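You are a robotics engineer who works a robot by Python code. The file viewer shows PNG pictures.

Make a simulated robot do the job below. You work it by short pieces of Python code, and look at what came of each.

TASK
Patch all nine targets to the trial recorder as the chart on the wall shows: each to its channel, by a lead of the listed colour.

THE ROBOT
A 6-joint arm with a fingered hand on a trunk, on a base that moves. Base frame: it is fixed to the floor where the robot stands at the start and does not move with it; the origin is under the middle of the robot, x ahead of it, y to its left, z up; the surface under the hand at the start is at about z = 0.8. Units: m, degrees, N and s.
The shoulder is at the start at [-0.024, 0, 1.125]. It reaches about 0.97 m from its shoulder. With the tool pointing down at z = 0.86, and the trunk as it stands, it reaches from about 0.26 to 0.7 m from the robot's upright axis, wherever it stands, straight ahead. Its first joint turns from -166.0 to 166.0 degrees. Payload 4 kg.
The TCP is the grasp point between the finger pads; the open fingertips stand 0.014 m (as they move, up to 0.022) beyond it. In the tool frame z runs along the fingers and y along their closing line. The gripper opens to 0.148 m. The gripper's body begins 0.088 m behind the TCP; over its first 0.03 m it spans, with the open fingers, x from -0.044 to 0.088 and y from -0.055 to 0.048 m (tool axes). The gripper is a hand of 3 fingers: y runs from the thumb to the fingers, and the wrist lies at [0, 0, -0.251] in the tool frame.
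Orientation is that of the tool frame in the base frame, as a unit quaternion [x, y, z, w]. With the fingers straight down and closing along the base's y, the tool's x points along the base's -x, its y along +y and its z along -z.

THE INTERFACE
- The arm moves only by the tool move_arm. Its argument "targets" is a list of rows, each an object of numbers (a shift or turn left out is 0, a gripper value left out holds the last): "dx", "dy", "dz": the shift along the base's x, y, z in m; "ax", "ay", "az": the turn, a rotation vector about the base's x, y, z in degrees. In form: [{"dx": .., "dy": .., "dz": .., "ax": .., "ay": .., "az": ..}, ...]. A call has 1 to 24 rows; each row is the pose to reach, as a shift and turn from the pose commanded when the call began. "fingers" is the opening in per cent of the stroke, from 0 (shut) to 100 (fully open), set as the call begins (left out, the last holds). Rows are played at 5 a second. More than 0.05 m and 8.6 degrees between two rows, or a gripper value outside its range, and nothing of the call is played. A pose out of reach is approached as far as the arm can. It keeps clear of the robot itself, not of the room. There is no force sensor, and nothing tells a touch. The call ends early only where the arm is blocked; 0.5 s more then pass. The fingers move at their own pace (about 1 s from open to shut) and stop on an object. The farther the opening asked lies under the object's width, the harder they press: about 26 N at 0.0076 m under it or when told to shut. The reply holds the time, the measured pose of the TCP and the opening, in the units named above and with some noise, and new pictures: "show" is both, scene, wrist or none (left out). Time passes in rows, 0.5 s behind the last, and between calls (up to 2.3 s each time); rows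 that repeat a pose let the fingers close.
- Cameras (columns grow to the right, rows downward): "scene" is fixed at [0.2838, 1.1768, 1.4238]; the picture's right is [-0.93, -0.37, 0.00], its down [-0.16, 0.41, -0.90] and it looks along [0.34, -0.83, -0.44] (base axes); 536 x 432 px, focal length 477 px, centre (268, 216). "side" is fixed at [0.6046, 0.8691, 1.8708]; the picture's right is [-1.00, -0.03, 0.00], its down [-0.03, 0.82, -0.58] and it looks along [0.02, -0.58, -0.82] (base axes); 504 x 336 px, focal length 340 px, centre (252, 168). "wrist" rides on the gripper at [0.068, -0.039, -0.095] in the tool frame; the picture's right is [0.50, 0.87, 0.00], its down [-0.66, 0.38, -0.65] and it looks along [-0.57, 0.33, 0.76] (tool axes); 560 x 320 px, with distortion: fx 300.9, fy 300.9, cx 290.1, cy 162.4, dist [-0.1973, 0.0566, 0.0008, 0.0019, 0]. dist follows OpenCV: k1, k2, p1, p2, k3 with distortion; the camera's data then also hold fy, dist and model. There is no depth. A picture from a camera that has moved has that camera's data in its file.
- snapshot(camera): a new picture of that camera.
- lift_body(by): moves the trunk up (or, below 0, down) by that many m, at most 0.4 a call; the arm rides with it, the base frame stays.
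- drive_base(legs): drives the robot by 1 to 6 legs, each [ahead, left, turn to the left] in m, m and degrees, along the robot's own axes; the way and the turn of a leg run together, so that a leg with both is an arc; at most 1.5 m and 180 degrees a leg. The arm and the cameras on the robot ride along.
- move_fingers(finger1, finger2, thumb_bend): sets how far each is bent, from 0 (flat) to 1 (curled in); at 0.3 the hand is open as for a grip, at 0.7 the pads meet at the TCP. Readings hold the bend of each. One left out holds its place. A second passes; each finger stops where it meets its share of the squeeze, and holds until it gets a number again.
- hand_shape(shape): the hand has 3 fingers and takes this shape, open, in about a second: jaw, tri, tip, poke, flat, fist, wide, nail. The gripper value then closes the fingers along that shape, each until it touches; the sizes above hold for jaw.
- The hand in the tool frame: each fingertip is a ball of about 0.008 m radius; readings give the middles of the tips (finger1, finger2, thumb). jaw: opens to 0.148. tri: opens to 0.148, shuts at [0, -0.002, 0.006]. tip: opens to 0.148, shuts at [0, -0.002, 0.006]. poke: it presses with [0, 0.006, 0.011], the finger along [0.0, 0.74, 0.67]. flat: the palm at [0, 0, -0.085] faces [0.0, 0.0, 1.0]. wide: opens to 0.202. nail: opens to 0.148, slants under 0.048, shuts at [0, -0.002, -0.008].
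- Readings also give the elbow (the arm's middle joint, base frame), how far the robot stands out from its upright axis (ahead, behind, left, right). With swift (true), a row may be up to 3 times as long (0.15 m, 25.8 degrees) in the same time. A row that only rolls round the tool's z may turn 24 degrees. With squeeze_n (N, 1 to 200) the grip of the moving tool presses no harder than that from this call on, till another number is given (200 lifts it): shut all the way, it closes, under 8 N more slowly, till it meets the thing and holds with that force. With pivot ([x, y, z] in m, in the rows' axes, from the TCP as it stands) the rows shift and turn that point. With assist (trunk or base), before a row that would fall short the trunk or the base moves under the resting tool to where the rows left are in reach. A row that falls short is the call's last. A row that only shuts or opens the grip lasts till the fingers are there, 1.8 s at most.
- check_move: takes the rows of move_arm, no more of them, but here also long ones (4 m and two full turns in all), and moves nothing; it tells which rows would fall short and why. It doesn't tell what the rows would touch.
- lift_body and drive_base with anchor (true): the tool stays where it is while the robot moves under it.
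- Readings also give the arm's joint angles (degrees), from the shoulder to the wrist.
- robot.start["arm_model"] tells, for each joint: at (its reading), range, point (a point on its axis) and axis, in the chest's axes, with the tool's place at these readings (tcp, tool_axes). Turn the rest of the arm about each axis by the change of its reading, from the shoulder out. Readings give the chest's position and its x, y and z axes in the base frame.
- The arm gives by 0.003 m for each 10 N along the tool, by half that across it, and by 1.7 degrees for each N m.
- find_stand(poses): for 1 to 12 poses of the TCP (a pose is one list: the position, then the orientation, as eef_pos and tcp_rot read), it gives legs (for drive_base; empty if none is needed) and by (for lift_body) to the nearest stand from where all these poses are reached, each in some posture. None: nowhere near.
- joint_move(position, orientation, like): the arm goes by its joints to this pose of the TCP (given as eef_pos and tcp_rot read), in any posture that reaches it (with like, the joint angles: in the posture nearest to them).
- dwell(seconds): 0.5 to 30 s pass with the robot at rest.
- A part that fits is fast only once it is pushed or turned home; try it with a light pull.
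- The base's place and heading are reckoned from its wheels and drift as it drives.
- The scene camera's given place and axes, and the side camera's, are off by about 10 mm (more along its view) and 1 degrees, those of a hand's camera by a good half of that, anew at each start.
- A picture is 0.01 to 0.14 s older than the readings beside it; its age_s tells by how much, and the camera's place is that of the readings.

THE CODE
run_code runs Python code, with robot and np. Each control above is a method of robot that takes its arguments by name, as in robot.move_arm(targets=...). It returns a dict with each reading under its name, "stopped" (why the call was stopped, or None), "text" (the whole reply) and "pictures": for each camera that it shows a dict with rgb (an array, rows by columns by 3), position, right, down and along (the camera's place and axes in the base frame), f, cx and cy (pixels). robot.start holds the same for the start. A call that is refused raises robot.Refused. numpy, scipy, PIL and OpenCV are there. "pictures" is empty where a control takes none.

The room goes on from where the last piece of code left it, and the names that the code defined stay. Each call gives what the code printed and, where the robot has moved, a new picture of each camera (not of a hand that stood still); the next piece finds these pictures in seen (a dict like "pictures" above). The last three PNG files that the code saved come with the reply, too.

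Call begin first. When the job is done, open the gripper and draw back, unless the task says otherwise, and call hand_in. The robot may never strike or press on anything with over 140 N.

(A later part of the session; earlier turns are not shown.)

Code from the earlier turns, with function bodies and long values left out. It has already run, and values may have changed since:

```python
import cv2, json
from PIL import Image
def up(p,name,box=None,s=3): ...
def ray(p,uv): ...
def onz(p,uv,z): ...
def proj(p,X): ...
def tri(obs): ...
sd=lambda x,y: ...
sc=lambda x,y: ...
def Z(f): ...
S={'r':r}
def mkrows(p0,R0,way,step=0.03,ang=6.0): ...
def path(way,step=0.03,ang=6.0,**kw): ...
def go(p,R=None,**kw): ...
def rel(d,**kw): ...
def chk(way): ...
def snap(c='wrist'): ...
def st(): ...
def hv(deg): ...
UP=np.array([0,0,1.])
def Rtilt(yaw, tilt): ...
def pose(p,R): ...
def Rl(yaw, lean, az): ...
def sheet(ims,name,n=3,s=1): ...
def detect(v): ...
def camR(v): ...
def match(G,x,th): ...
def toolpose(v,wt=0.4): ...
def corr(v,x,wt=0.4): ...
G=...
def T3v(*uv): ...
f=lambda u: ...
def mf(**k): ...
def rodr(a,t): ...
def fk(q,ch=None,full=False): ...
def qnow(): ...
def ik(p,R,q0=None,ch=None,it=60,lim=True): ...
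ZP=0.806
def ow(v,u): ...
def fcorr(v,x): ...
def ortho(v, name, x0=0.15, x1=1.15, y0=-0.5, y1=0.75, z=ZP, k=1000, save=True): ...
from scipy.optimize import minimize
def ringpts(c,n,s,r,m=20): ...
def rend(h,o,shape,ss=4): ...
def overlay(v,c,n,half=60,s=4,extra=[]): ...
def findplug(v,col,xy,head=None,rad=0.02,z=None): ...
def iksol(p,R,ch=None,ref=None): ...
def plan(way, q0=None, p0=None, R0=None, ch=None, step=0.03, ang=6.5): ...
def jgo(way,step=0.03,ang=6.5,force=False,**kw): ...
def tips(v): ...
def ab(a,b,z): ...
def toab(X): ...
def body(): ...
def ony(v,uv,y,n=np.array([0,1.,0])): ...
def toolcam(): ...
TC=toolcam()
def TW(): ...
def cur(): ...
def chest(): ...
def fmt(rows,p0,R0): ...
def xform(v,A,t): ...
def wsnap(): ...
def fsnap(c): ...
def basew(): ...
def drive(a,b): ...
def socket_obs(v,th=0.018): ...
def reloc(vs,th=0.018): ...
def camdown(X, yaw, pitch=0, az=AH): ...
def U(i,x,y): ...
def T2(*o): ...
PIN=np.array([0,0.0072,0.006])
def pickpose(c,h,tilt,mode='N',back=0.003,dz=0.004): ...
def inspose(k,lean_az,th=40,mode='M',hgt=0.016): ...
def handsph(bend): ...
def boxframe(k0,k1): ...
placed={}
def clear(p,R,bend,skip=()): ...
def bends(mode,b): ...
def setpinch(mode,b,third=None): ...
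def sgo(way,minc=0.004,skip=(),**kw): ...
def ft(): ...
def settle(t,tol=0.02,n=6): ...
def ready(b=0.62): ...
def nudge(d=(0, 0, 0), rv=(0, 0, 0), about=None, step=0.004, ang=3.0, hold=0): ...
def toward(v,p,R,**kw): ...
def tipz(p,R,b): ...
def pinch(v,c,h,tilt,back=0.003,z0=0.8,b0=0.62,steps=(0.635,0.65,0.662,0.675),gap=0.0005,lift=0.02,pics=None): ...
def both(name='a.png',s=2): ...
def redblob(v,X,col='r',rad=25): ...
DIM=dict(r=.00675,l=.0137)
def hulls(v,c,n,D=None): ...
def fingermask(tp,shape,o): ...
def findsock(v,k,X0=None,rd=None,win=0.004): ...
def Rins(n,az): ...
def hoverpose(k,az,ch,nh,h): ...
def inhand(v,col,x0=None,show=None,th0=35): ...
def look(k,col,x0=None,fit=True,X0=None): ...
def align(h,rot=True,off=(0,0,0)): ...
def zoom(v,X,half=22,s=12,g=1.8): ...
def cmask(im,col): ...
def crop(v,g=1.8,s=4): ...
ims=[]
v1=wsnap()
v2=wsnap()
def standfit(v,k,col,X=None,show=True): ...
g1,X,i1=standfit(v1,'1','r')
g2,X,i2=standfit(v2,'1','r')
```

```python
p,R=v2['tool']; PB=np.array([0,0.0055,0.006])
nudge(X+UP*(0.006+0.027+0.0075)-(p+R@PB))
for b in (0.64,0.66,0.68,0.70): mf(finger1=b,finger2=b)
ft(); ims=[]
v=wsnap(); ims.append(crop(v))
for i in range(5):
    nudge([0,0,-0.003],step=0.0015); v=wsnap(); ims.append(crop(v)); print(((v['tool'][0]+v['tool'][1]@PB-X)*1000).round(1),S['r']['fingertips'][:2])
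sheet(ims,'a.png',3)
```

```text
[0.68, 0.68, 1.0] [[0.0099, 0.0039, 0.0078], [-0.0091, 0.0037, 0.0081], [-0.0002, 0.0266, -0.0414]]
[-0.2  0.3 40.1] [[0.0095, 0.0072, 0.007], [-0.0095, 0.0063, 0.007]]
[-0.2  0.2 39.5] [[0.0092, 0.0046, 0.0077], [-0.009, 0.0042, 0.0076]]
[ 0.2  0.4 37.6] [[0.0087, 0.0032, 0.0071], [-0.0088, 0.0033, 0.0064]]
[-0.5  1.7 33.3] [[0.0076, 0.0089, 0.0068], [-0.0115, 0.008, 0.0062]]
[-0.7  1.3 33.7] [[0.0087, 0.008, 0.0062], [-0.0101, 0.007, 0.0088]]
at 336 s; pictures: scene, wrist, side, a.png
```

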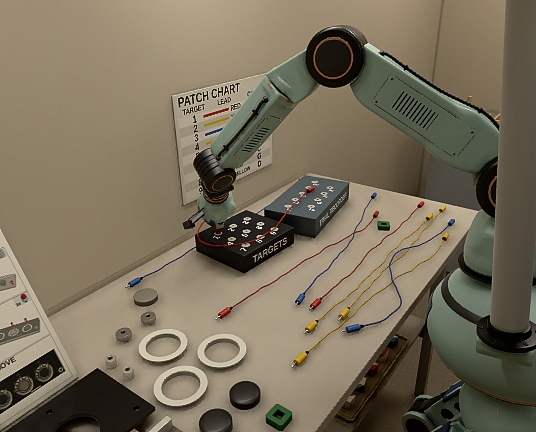

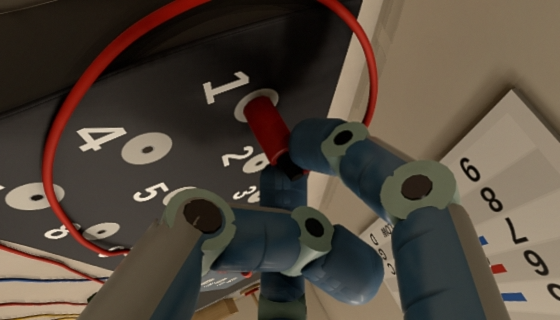

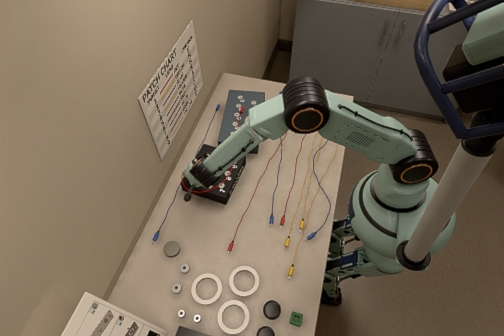

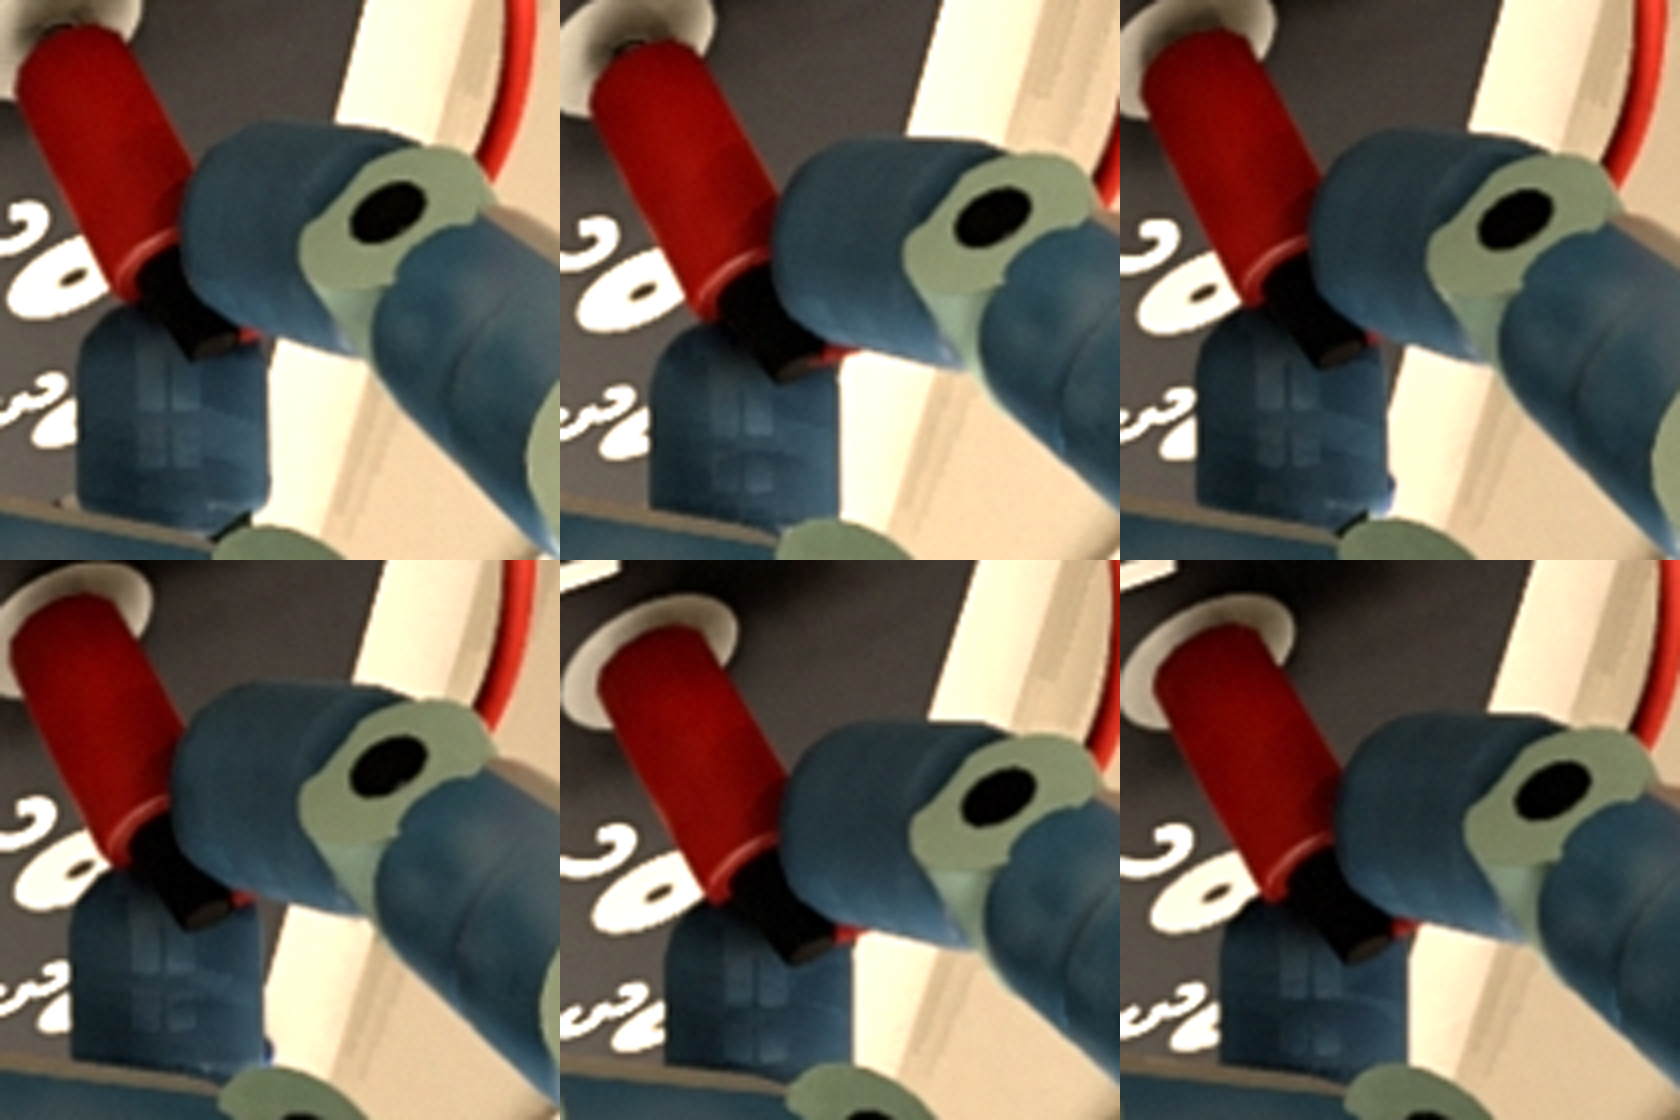

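```python
nudge([0,0,0.008],step=0.003); mf(finger1=0.66,finger2=0.66); mf(finger1=0.62,finger2=0.62); v1=wsnap()
def standfit(v,k,col,X=None):
    X=findsock(v,k) if X is None else X
    if X is None: X=G[k].copy()
    u=proj(v,X+UP*0.02)[0].astype(int); H=int(0.04*301/np.linalg.norm(v['position']-X)); o=np.maximum(u-H,0); cr=v['rgb'][o[1]:u[1]+H,o[0]:u[0]+H]
    mc=cmask(cr,col); gs=np.arange(-0.003,0.014,0.00025); cs=[]
    for g in gs:
        Y=np.vstack([ringpts(X,UP,g,DIM['r']),ringpts(X,UP,0.02,DIM['r'])]); b=rend(cv2.convexHull(proj(v,Y).astype(np.float32))[:,0],o,mc.shape)
        cs.append(float((b*(1-2*mc)).sum()))
    g=gs[int(np.argmin(cs))]; q=dict(v); q['rgb']=np.clip(v['rgb']*1.6,0,255).astype(np.uint8)
    return round(g,5),X,overlay(q,X+UP*(DIM['l']+g),-UP,half=75,s=4,extra=[X])
g1,X,i1=standfit(v1,'1','r'); print(g1,standfit(v2,'1','r')[0],X-G['1'])
p,R=v1['tool']; nudge(X+UP*0.018-(p+R@PIN))
S['r']=robot.move_arm(targets=Z(1),squeeze_n=4)
for b in (0.645,0.66,0.675): mf(finger1=b,finger2=b)
ft(); nudge([0,0,0.004],step=0.001); v=wsnap(); g2,X2,i2=standfit(v,'1','r'); print('during pull',g2,(v['tool'][0]+v['tool'][1]@PIN-X)*1000); ft()
S['r']=robot.move_arm(targets=Z(1),squeeze_n=200)
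mf(finger1=0.62,finger2=0.62); v=wsnap(); g3,X2,i3=standfit(v,'1','r'); print('after',g3)
sheet([i1,i2,i3],'a.png',3,0.9)
```

```text
0.00075 0.00575 [-0.0006 -0.0003  0.    ]
[0.65, 0.66, 0.99] [[0.0139, 0.0085, 0.0063], [-0.0127, 0.008, 0.0065], [-0.0001, 0.0273, -0.0391]]
during pull 0.00075 [ 0.3852 -0.9117 21.0473]
[0.66, 0.66, 1.0] [[0.0139, 0.0085, 0.0063], [-0.0124, 0.0072, 0.0068], [-0.0001, 0.0273, -0.0391]]
after 0.0005
at 347 s; pictures: scene, wrist, side, a.png
```

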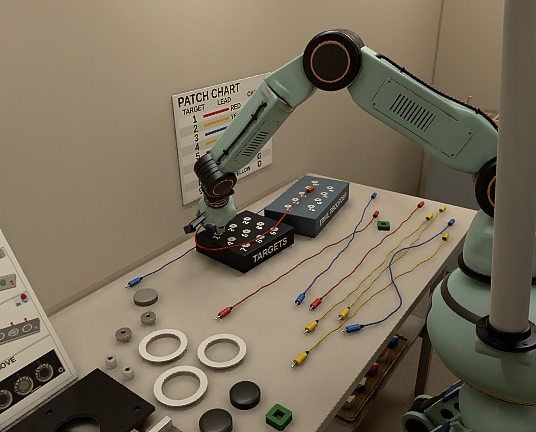

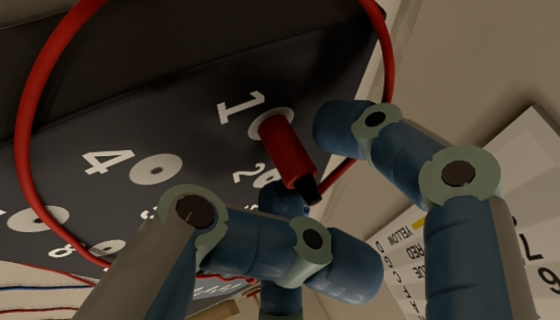

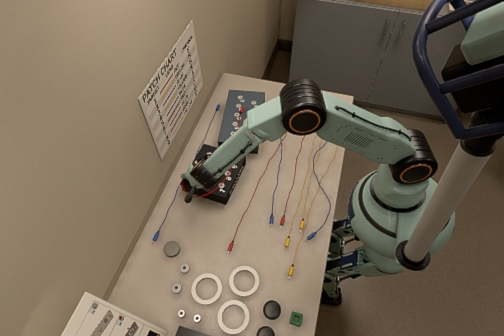

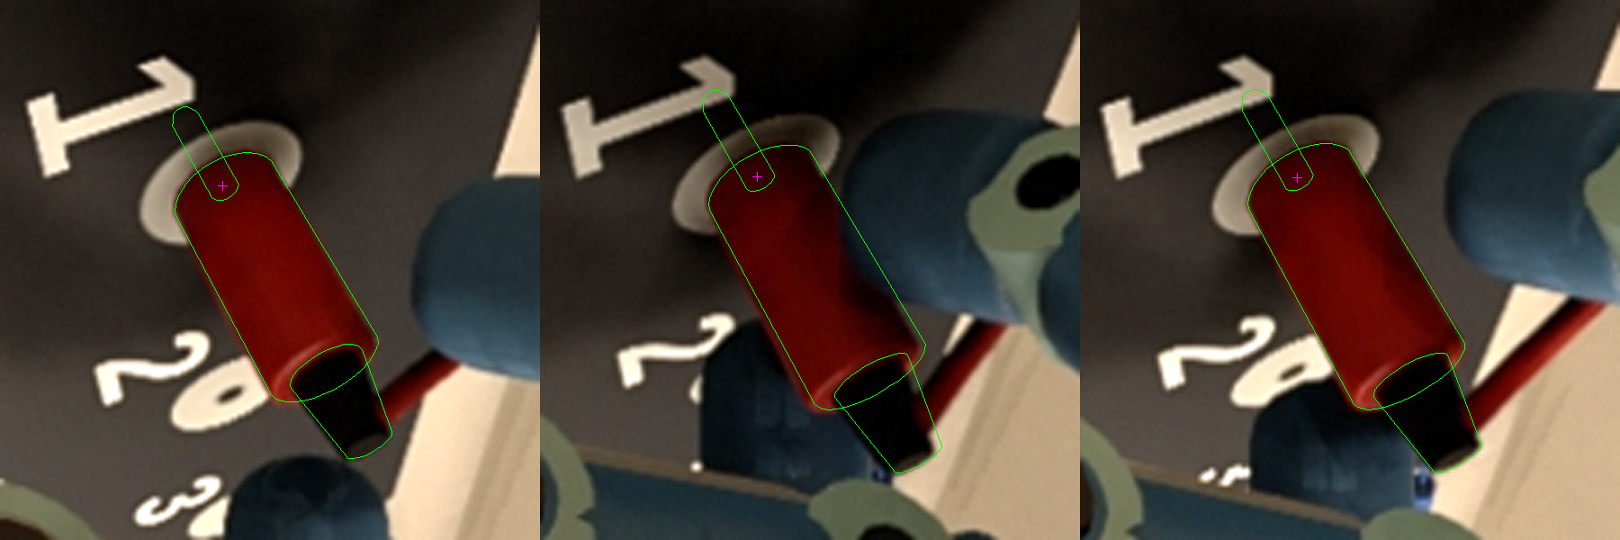

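```python
placed['1']='r'
nudge([0,0,0.05],step=0.008); mf(finger1=0.5,finger2=0.5); nudge([0,0,0.05],step=0.02)
def overview(name='a.png',extra=None):
    a=fsnap('scene')['rgb'][150:340,110:420]; b=fsnap('side')['rgb'][70:270,130:350]
    a=cv2.resize(a,None,fx=3.4,fy=3.4,interpolation=cv2.INTER_CUBIC); b=cv2.resize(b,(int(220*a.shape[0]/200),a.shape[0]),interpolation=cv2.INTER_CUBIC)
    Image.fromarray(np.hstack([a,b])).save(name)
sgo([(ab(0.62,0.2,1.06),Rtilt(-140,0)),(ab(0.60,0.02,1.05),Rtilt(-104,10))],step=0.04)
overview()
```

```text
at 357 s; pictures: scene, wrist, side, a.png
```

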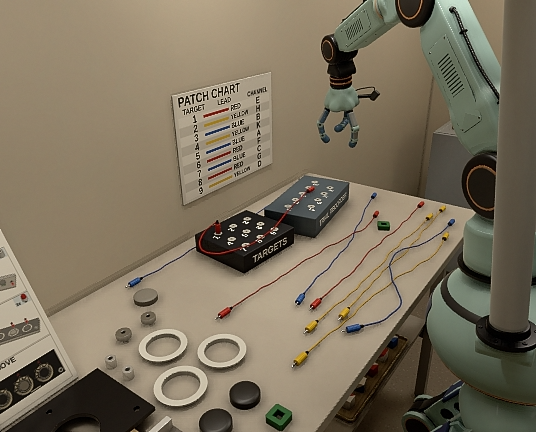

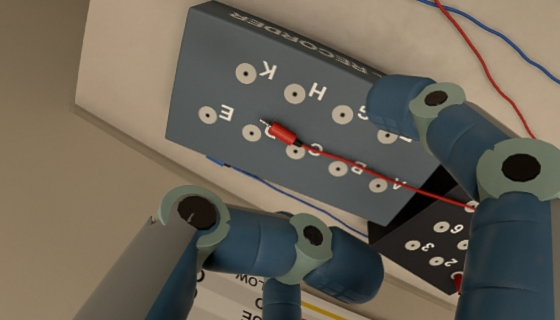

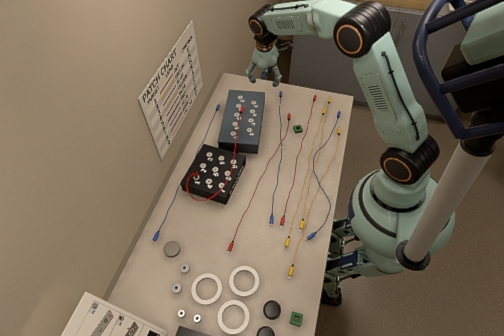

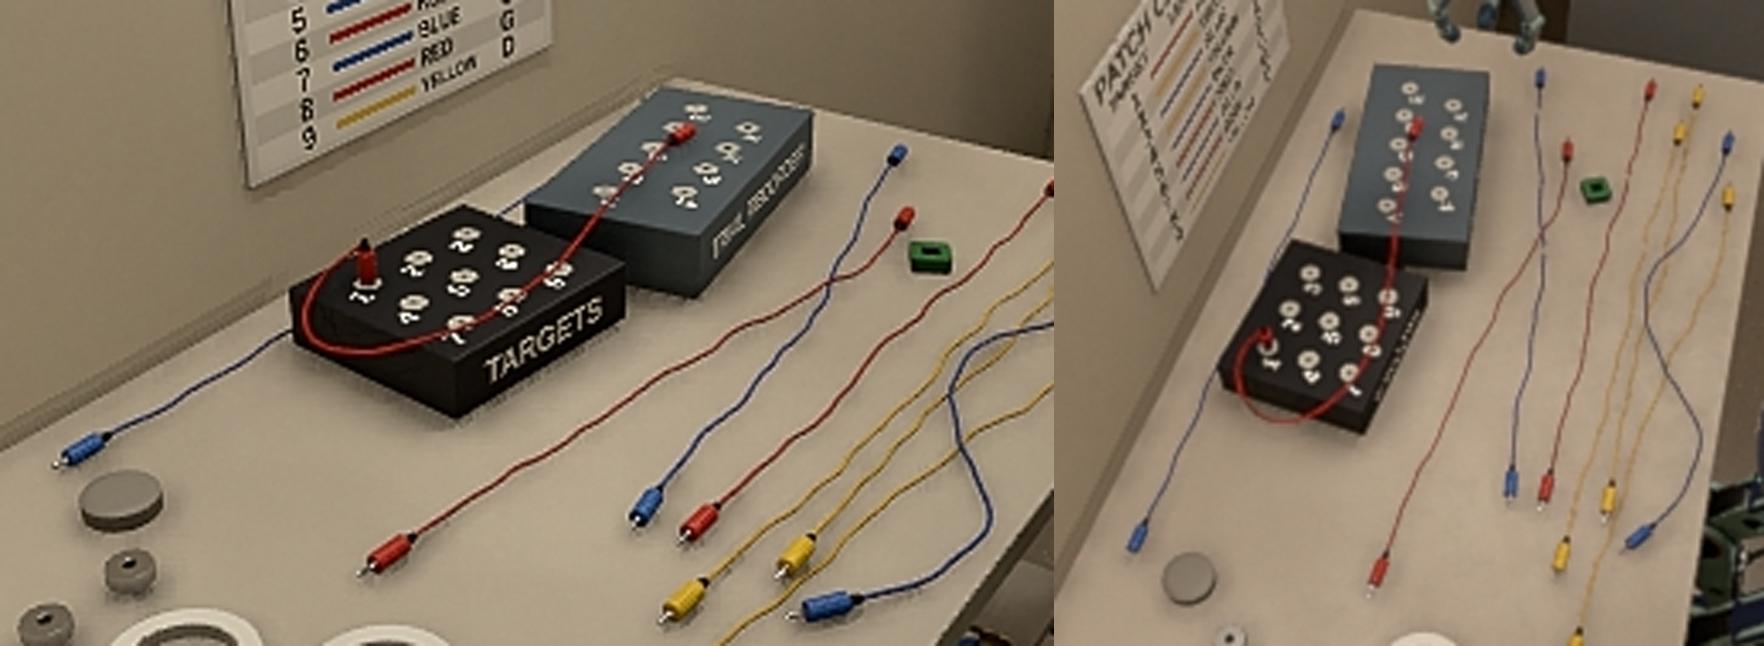

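```python
def approach(c,h,col,tilt=55,z0=0.8,via=None,skew=0,b0=0.615,minc=0.003,up_=0.10,hint=True):
    ready(b0); zc=z0+0.006; c=np.array([c[0],c[1],zc])
    p,R=pickpose(c,h+skew,tilt,dz=0.016)
    sgo((via or [])+[(p+UP*up_,R),(p,R)],step=0.03,minc=minc); st()
    v=wsnap(); o=findplug(v,col,c,h if hint else None,z=zc)
    if o is None:
        nudge(R[:,0]*0.008); v=wsnap(); o=findplug(v,col,c,h if hint else None,z=zc)
    print('plug',o, None if o is None else clear(*pickpose(o[0],o[1]+skew,tilt),[0.63,0.63,1]))
    if o: Image.fromarray(overlay(v,o[0],hv(o[1]),half=130,s=3,extra=tips(v))).save('b.png')
    return v,o
def sidefind(col,xy,z=ZP,head=None):
    return findplug(fsnap('side'),col,xy,head,z=z)
v=wsnap(); o=findplug(v,'r',(0.675,-0.115),z=0.8697); print(o)
v,o=approach(o[0],o[1],'r',z0=0.8637)
```

```text
(array([ 0.6808, -0.1316,  0.8697]), np.float64(-105.52636068136559))
pos [0.6823, -0.1291, 0.8941] q [7.6, 52.5, 0.0, 80.1, -69.3, 59.2, -47.7] w 0.0374 [0.61, 0.61, 1.0] [[0.022, 0.0131, 0.0062], [-0.0221, 0.0125, 0.0064], [0.0, 0.029, -0.0384]] base [0.2123, 0.2898, -14.8] t 361.5
plug (array([ 0.6802, -0.1358,  0.8697]), np.float64(-106.15684017024876)) {'rbox': -0.0019}
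at 361 s; pictures: scene, wrist, side, b.png
```

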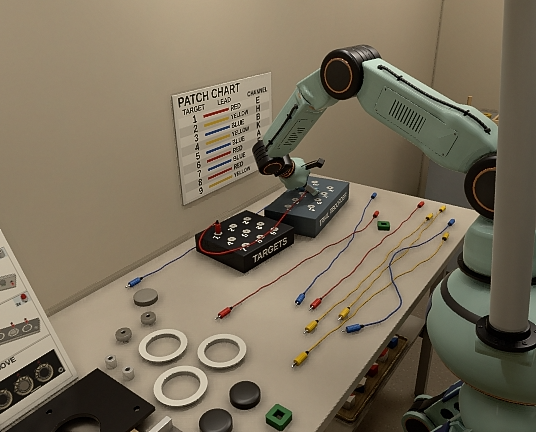

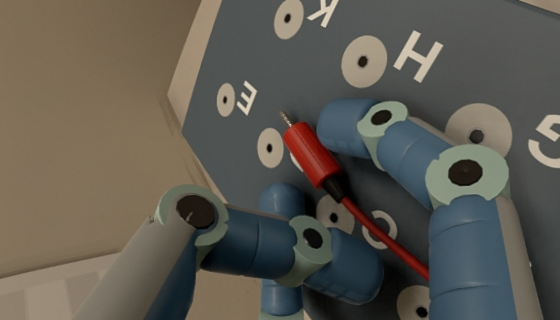

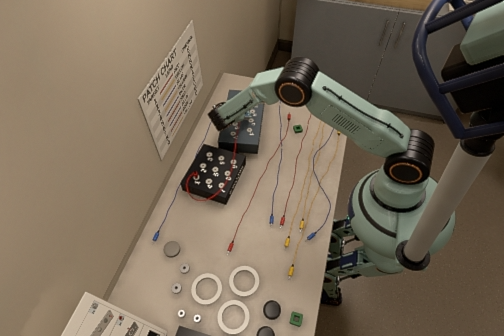

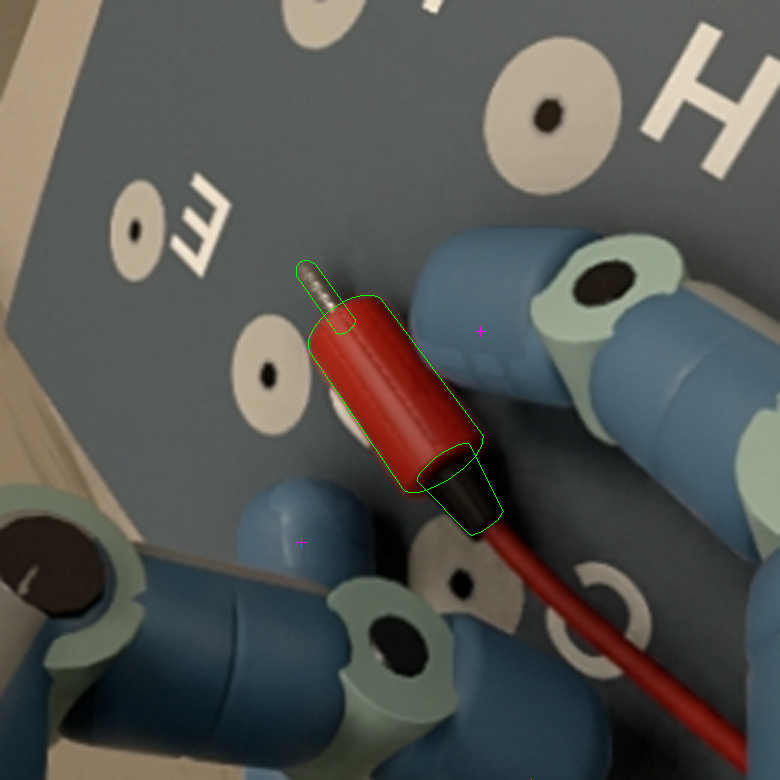

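```python
def inhand(v,col,x0=None,show=None,th0=None):
    th0=th0 or S.get('th0',35)
    tp=np.array(S['r']['fingertips']); o=np.array([200,60]); cr=v['rgb'][60:235,200:380]
    mc,mk=cmask(cr,col),cmask(cr,'k'); keep=1-fingermask(tp,mc.shape,o).astype(np.float32)
    xm=(tp[0][0]+tp[1][0])/2*0.9+S.get('xb',0.0); d=tp[0]-tp[1]; d/=np.linalg.norm(d)
    def geo(x):
        th,ps=np.radians(x[3]*2),np.radians(x[4]*2)
        return x[:3]/1000,np.array([np.sin(ps),-np.sin(th)*np.cos(ps),np.cos(th)*np.cos(ps)])
    def cost(x):
        c,n=geo(x); h=hulls(TC,c,n); b=rend(h[0],o,mc.shape); t=rend(h[1],o,mc.shape)
        s=((tp[0]+tp[1])/2-c)@n; xp=(c+n*s)[0]
        return float((keep*(b*(1-t)*(1-2*mc)+0.6*t*(1-2*mk))).sum())+20*((xp-xm)/0.001)**2+8*(np.degrees(n@d)/3)**2+8*((x[3]*2-th0)/1.5)**2
    if x0 is None:
        x0=min([np.array([xm*1000,y,z,th0/2,ps/2]) for y in (2,5,8,11) for z in (4,7,10,13) for ps in (-6,0,6)],key=cost)
    for k in (1.5,0.7,0.3):
        s=minimize(cost,x0,method='Nelder-Mead',options=dict(initial_simplex=np.vstack([x0,x0+np.eye(5)*k]),xatol=0.03,fatol=0.2,maxfev=300)); x0=s.x
    c,n=geo(x0)
    if show:
        q=dict(TC); q['rgb']=v['rgb']; Image.fromarray(overlay(q,c,n,half=85,s=4)).save(show)
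    return c,n,x0
def grab(v,o,col,tilt=55,z0=0.8,skew=0,back=0.004,b0=0.615,gap=0.0005):
    pics=[]; v=pinch(v,o[0],o[1]+skew,tilt,back=back,z0=z0,b0=b0,pics=pics,gap=gap); S['th0']=90-tilt
    S['ih']=inhand(v,col,show='b.png'); c,n,x=S['ih']; tp=np.array(S['r']['fingertips']); m=(tp[0]+tp[1])/2-c
    print('in hand',c,(x[3:]*2).round(1),'tips along',round(m@n,4),'off axis',round(np.linalg.norm(m-n*(m@n)),4),'sep',round(np.linalg.norm(tp[0]-tp[1]),4))
    sheet([x['rgb'][40:260,200:420] for x in pics],'a.png',3,1.6)
grab(v,o,'r',z0=0.8637)
for az in [-104,-125,-149,-170]:
    p,R=hoverpose('E',az,*S['ih'][:2],-0.008); print(az,iksol(p,R),clear(p,R,S['r']['bend']))
```

```text
[0.64, 0.67, 1.0] [[0.0153, 0.0077, 0.0089], [-0.0087, 0.0102, 0.007], [0.0, 0.029, -0.0384]]
[0.66, 0.73, 1.0] [[0.0132, 0.0055, 0.0082], [-0.007, -0.0051, 0.0022], [0.0, 0.029, -0.0384]]
[0.67, 0.82, 1.0] [[0.0068, 0.0123, 0.0061], [0.0088, -0.0098, -0.0107], [0.0, 0.029, -0.0384]]
in hand [-0.003   0.0104  0.0337] [ 34.9 -19.4] tips along -0.0265 off axis 0.0282 sep 0.0278
-104 (array([ 42.5121,  90.3404,  -9.6788,  34.5511, 113.727 , -93.722 ]), False) {}
-125 (array([ 44.7097,  88.3031,  -3.649 ,  40.339 , 104.4541, -78.3819]), False) {}
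-149 (array([ 45.7416,  64.6015,  46.5481,  47.705 ,  72.3141, -78.655 ]), True) {}
-170 (array([ 44.4876,  52.2864,  72.6703,  59.0443,  50.4951, -76.699 ]), True) {}
at 373 s; pictures: scene, wrist, side, b.png, a.png
```

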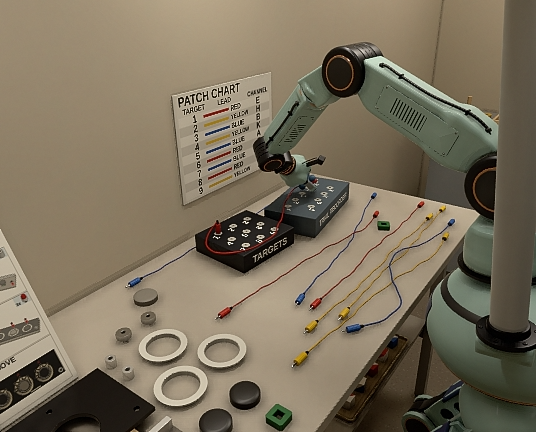

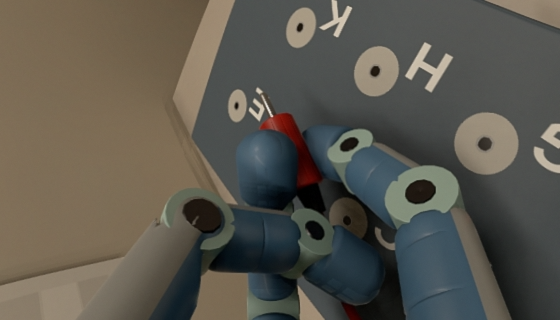

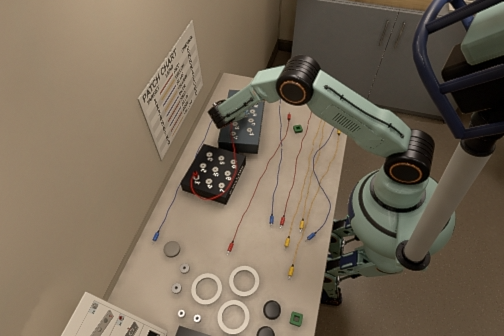

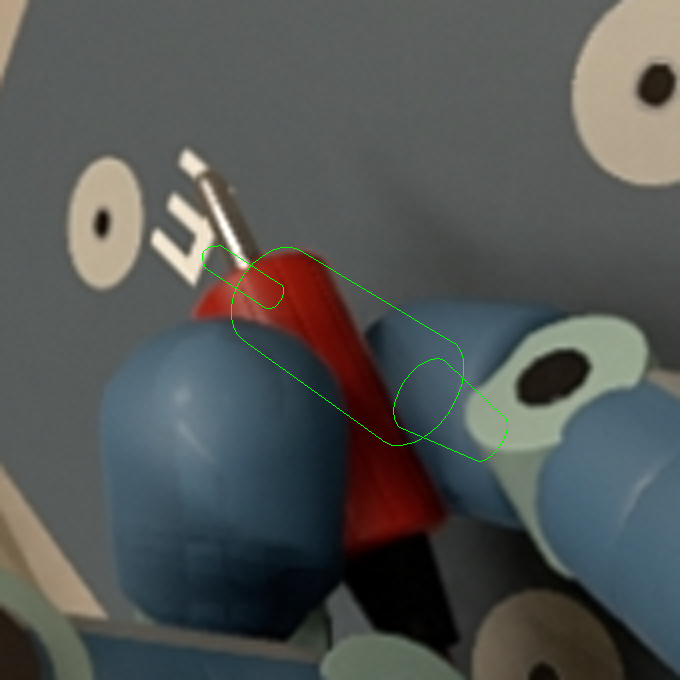

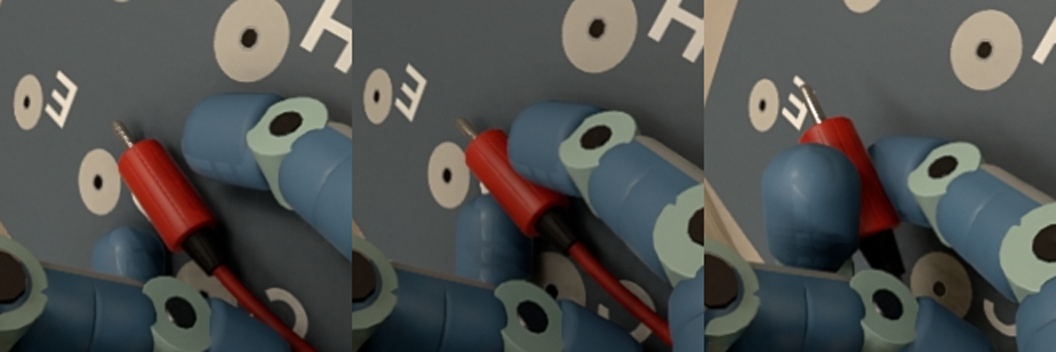

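```python
nudge([0,0,-0.016]); 
mf(finger1=0.64,finger2=0.7); mf(finger1=0.6,finger2=0.6); settle([0.6,0.6,1.0]); ft()
nudge([0,0,0.014]); S['r']=robot.move_arm(targets=Z(1),squeeze_n=12)
v=wsnap(); o=findplug(v,'r',o[0],z=0.8697); print(o); up(v,'a.png',s=2)
```

```text
fingers at [0.63, 0.61, 1.0]
[0.63, 0.61, 1.0] [[0.0151, 0.0182, 0.0047], [-0.018, 0.0171, 0.0048], [0.0003, 0.0282, -0.0388]]
(array([ 0.6799, -0.1425,  0.8697]), np.float64(-106.0310199673255))
at 381 s; pictures: scene, wrist, side, a.png
```

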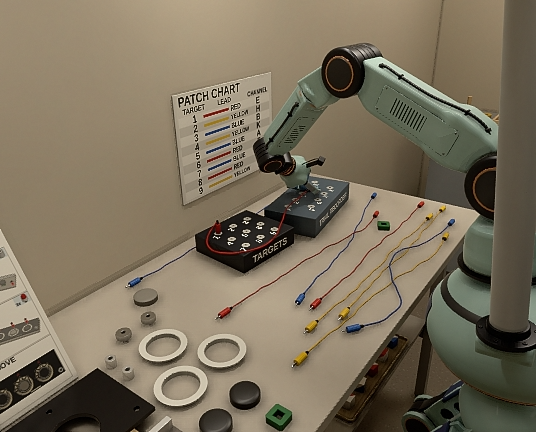

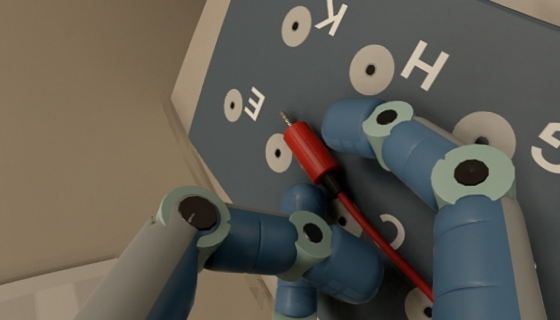

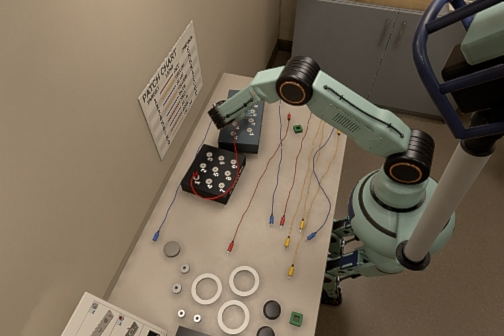

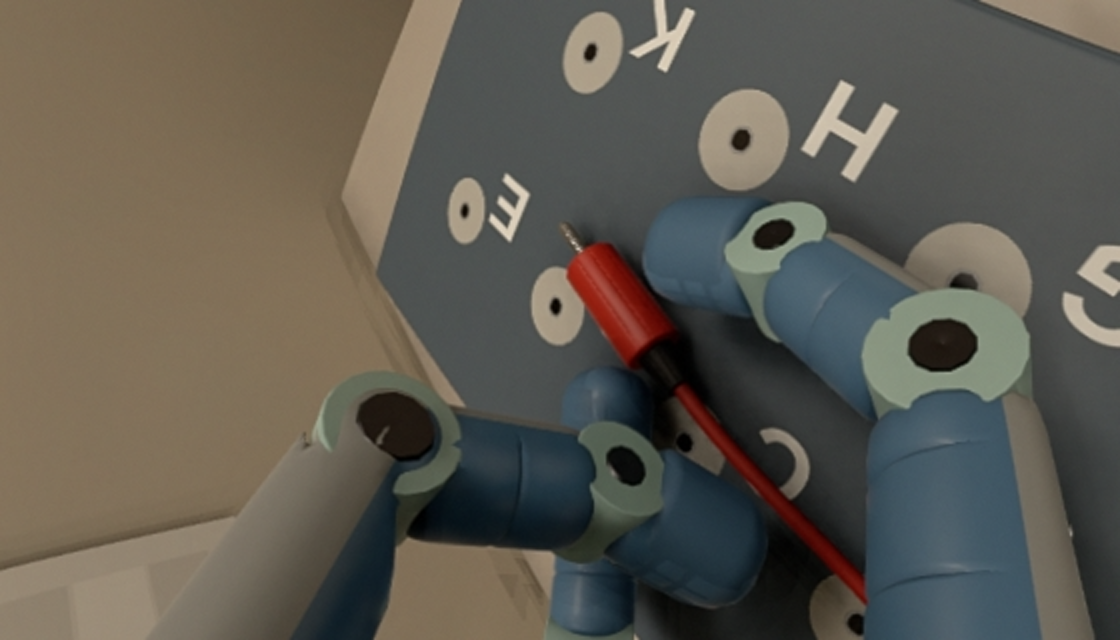

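```python
ft(); nudge([0,0,0.09],step=0.02); ft()
mf(finger1=0.5,finger2=0.5); ft(); S['r']=robot.dwell(seconds=1); ft()
mf(finger1=0.615,finger2=0.615); S['r']=robot.dwell(seconds=1); ft()
```

```text
[0.6, 0.61, 1.0] [[0.0228, 0.014, 0.0052], [-0.0163, 0.021, 0.0048], [0.0003, 0.0282, -0.0388]]
[0.6, 0.61, 1.0] [[0.0227, 0.0127, 0.0061], [-0.0163, 0.021, 0.0048], [0.0003, 0.0282, -0.0388]]
[0.5, 0.51, 1.0] [[0.0387, 0.0219, 0.0059], [-0.0376, 0.022, 0.006], [-0.0001, 0.0277, -0.0371]]
[0.5, 0.5, 1.0] [[0.0392, 0.0226, 0.0062], [-0.039, 0.0236, 0.006], [-0.0001, 0.029, -0.0392]]
[0.61, 0.61, 1.0] [[0.0221, 0.0124, 0.0057], [-0.0227, 0.013, 0.0059], [0.0001, 0.0285, -0.0388]]
at 387 s; pictures: scene, wrist, side
```

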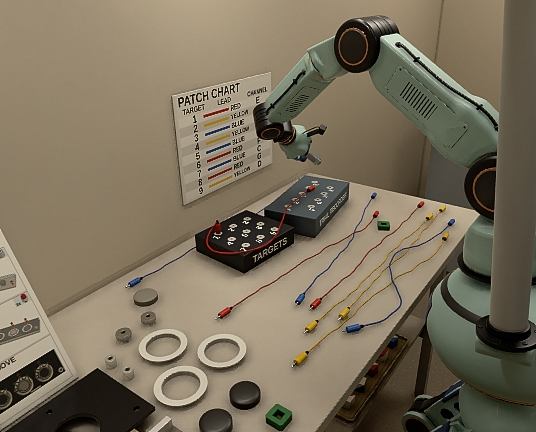

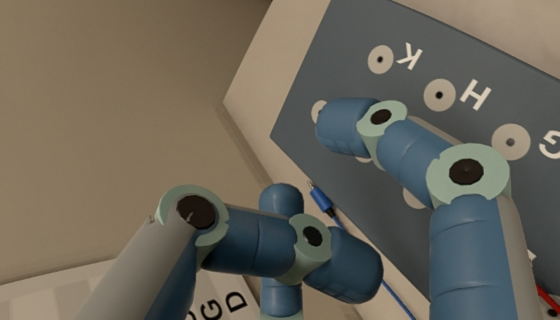

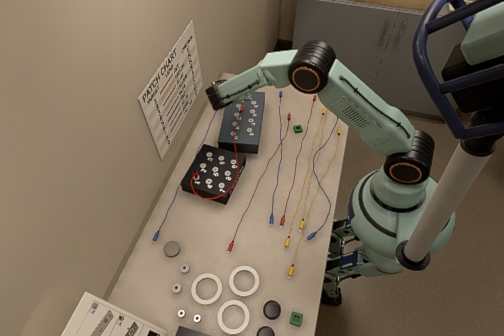

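```python
def pinch(v,c,h,tilt,back=0.003,z0=0.8,b0=0.62,steps=(0.632,0.646,0.658),gap=0.0012,lift=0.02,pics=None,fin=0.69):
    zc=z0+np.interp(tilt,[30,55,62],[0.009,0.0084,0.0095])+gap
    p,R=pickpose(c,h,tilt,'N',back=back,dz=0); p=p+UP*(zc+0.0003-tipz(p,R,b0))
    toward(v,p+UP*0.003,R); v=wsnap(); toward(v,p,R)
    if pics is not None: pics.append(wsnap())
    log=[S['r']['fingertips'][:2]]
    for b in steps:
        mf(finger1=b,finger2=b)
        dz=zc-tipz(p,R,min(b,0.66))
        if dz<-0.0004: nudge([0,0,dz]); p=p+UP*dz
        log.append(S['r']['fingertips'][:2])
    if pics is not None: pics.append(wsnap())
    mf(finger1=fin,finger2=fin); log.append(S['r']['fingertips'][:2])
    nudge([0,0,lift]); log.append(S['r']['fingertips'][:2])
    print((np.array(log).reshape(-1,6)*1000).round(1))
    v=wsnap()
    if pics is not None: pics.append(v)
    return v
v,o=approach(o[0],o[1],'r',z0=0.8637,up_=0.05)
grab(v,o,'r',z0=0.8637,gap=0.0012)
```

```text
pos [0.6799, -0.1372, 0.8954] q [8.4, 52.8, 0.0, 78.9, -69.0, 59.2, -48.7] w 0.0371 [0.61, 0.61, 1.0] [[0.0221, 0.0124, 0.0057], [-0.0215, 0.0125, 0.0055], [0.0001, 0.0286, -0.0389]] base [0.2123, 0.2898, -14.8] t 389.4
plug (array([ 0.68  , -0.1418,  0.8697]), np.float64(-106.12139885829764)) {'rbox': -0.0019}
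[[ 22.1  12.4   5.7 -21.5  12.5   5.5]
 [ 18.1  10.4   5.8 -18.1   9.8   5.2]
 [ 16.    8.5   6.3 -15.1   9.2   5.8]
 [ 13.5   8.1   6.3 -14.7   8.3   6. ]
 [ 12.9   6.8   8.6 -12.7   7.    8.7]
 [ 12.8   7.2   8.3 -11.9   6.7   9.2]]
in hand [0.0001 0.0079 0.0141] [36.1  0.8] tips along -0.0037 off axis 0.004 sep 0.0247
at 397 s; pictures: scene, wrist, side, b.png, a.png
```

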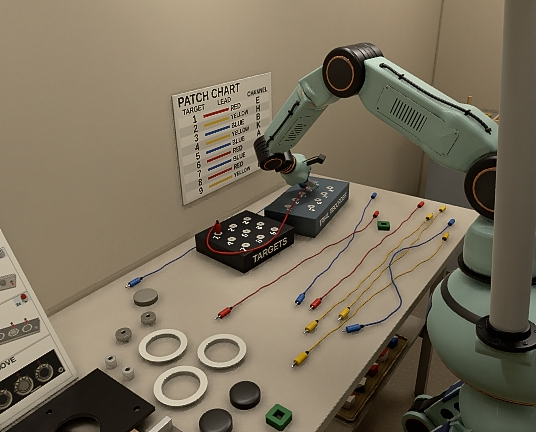

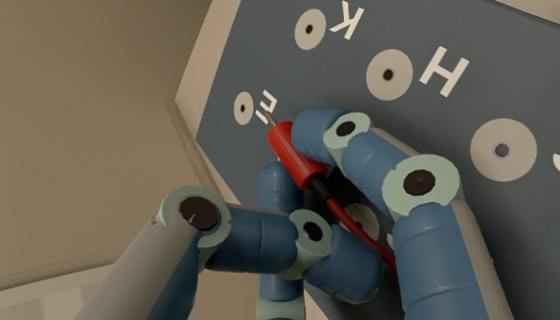

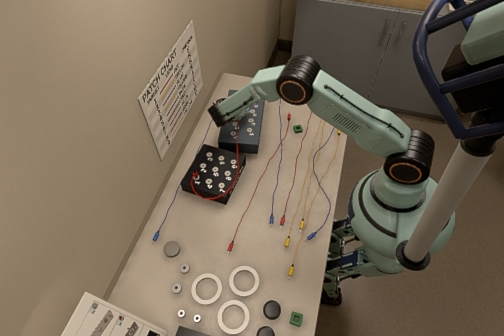

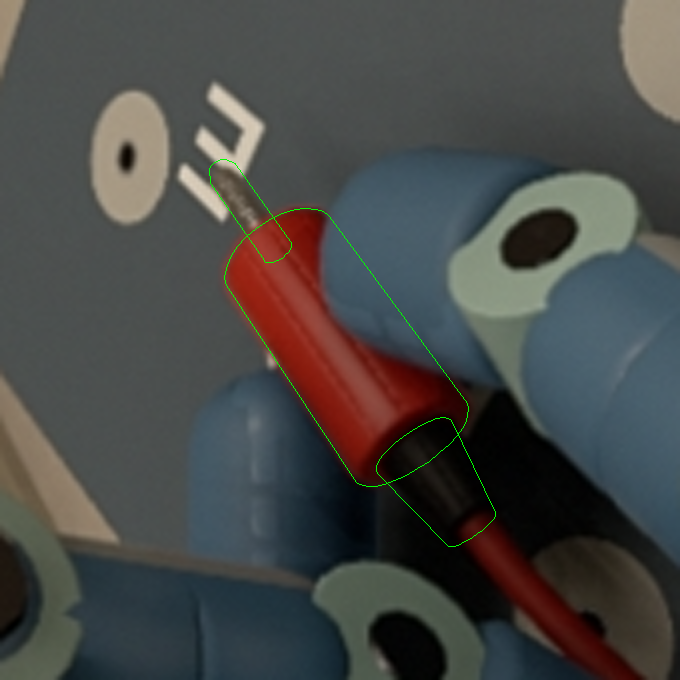

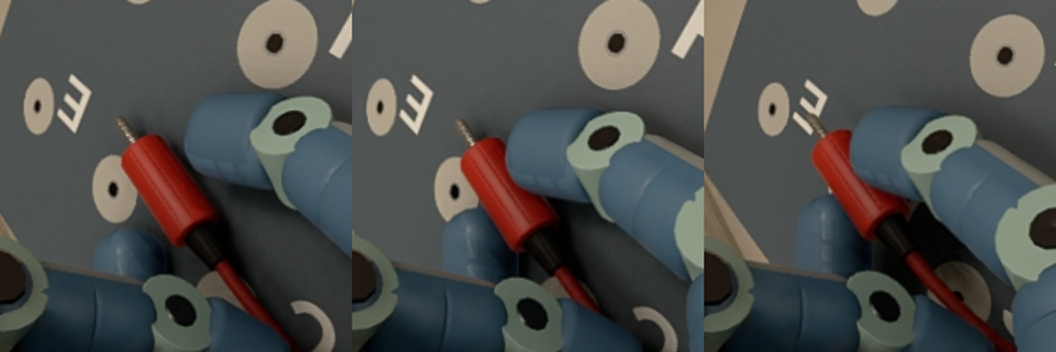

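```python
ch,nh,_=S['ih']; p0,R0=cur(); Ri=Rins(nh,-160)
sgo([(p0+UP*0.08,R0),(ab(0.74,0.14,1.27),Rtilt(-85,55)),(ab(0.82,0.25,1.27),Rtilt(-60,60))],step=0.025); st()
overview()
```

```text
pos [0.8555, 0.0389, 1.2708] q [-8.3, 22.0, 0.0, 72.6, -62.5, 52.6, -97.9] w 0.0384 [0.65, 0.65, 1.0] [[0.0128, 0.0072, 0.0083], [-0.012, 0.0081, 0.0093], [-0.0003, 0.028, -0.0376]] base [0.2123, 0.2899, -14.8] t 403.0
at 403 s; pictures: scene, wrist, side, a.png
```

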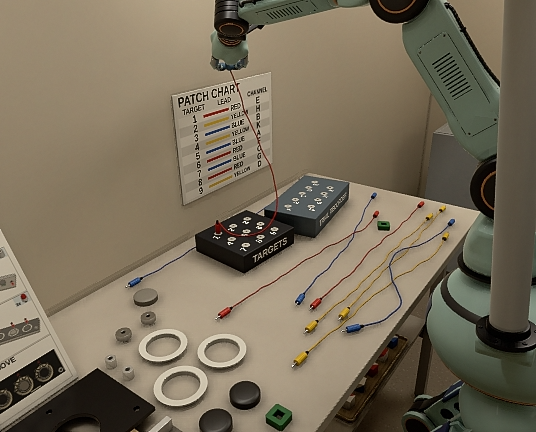

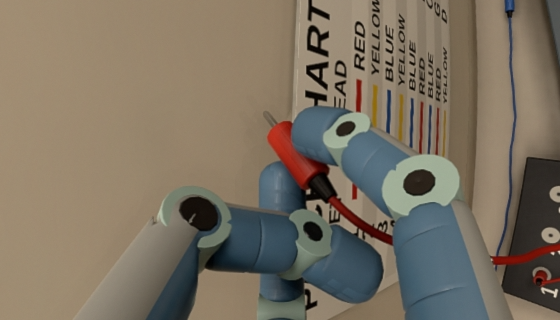

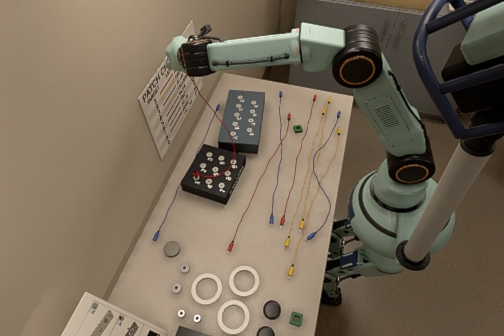

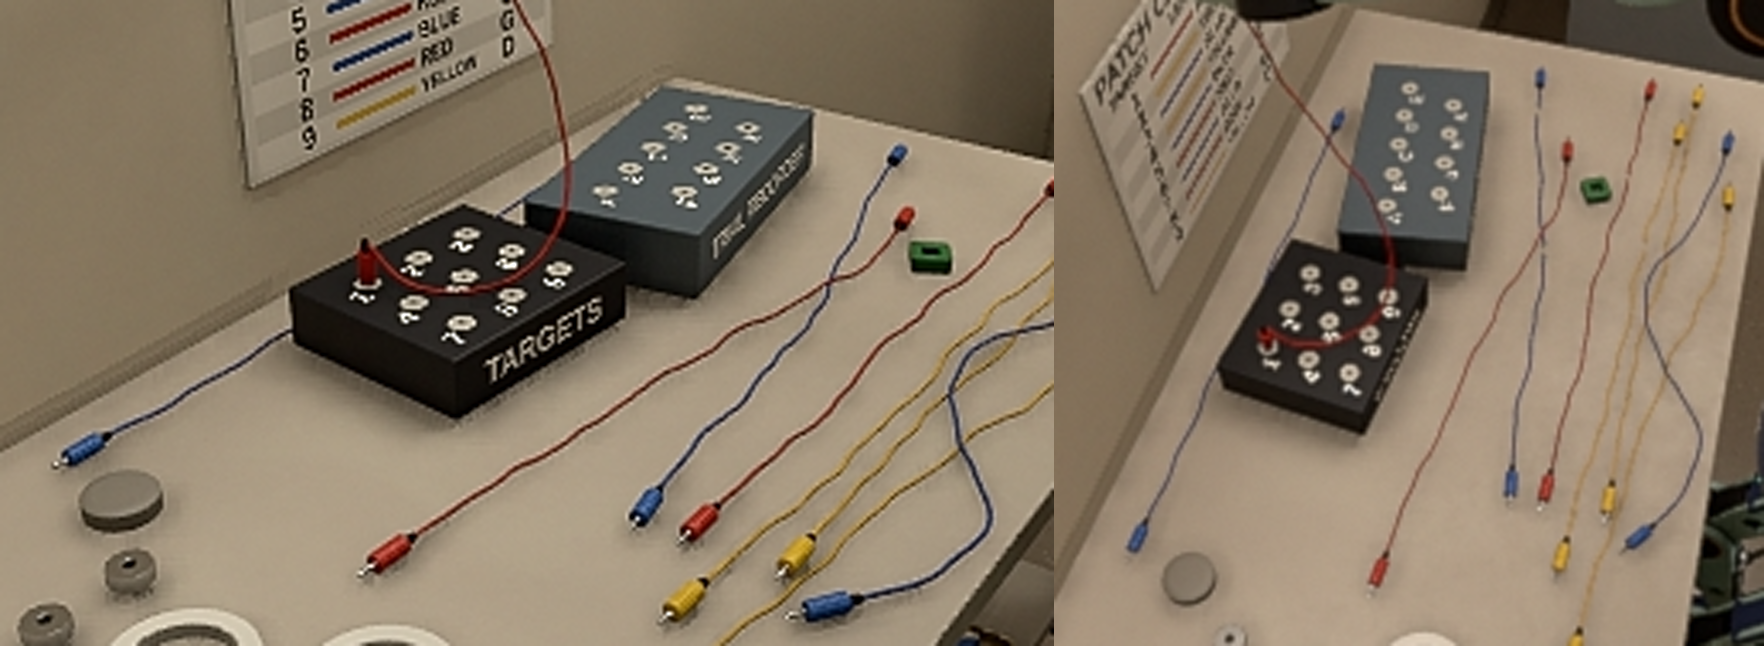

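```python
r=drive(0.133,0.18)
for X,R in [(ab(0.83,-0.10,1.10),Rtilt(-85,50)),(ab(0.835,-0.15,0.95),Rtilt(-85,40)),(ab(0.83,-0.13,0.95),Rins(nh,180))]: print(iksol(X,R),clear(X,R,S['r']['bend']))
sgo([(ab(0.83,-0.10,1.10),Rtilt(-85,50)),(ab(0.835,-0.15,0.95),Rtilt(-85,40))],step=0.015); st()
overview()
```

```text
drive [[-0.00015177687072040372, -0.15449281944033957, 0]] None (array([0.131 , 0.1851]), np.float64(-14.963998207088956))
(array([  8.4692,  45.5591,  52.935 , -51.2759,  57.817 , -95.795 ]), True) {'wall': 0.0178}
(array([  14.5836,   60.2792,   43.7635,  -40.1681,   51.256 , -103.1129]), True) {'wall': 0.0122}
(array([ 30.909 ,  55.2582,  54.0937,  42.603 ,  44.7997, -72.1253]), True) {}
pos [0.7728, -0.3524, 0.9503] q [14.5, 60.5, 0.0, 42.8, -39.8, 52.0, -103.6] w 0.0382 [0.65, 0.65, 1.0] [[0.0128, 0.0072, 0.0083], [-0.012, 0.0081, 0.0093], [-0.0003, 0.0297, -0.0388]] base [0.1719, 0.1456, -14.8] t 413.1
at 413 s; pictures: scene, wrist, side, a.png
```

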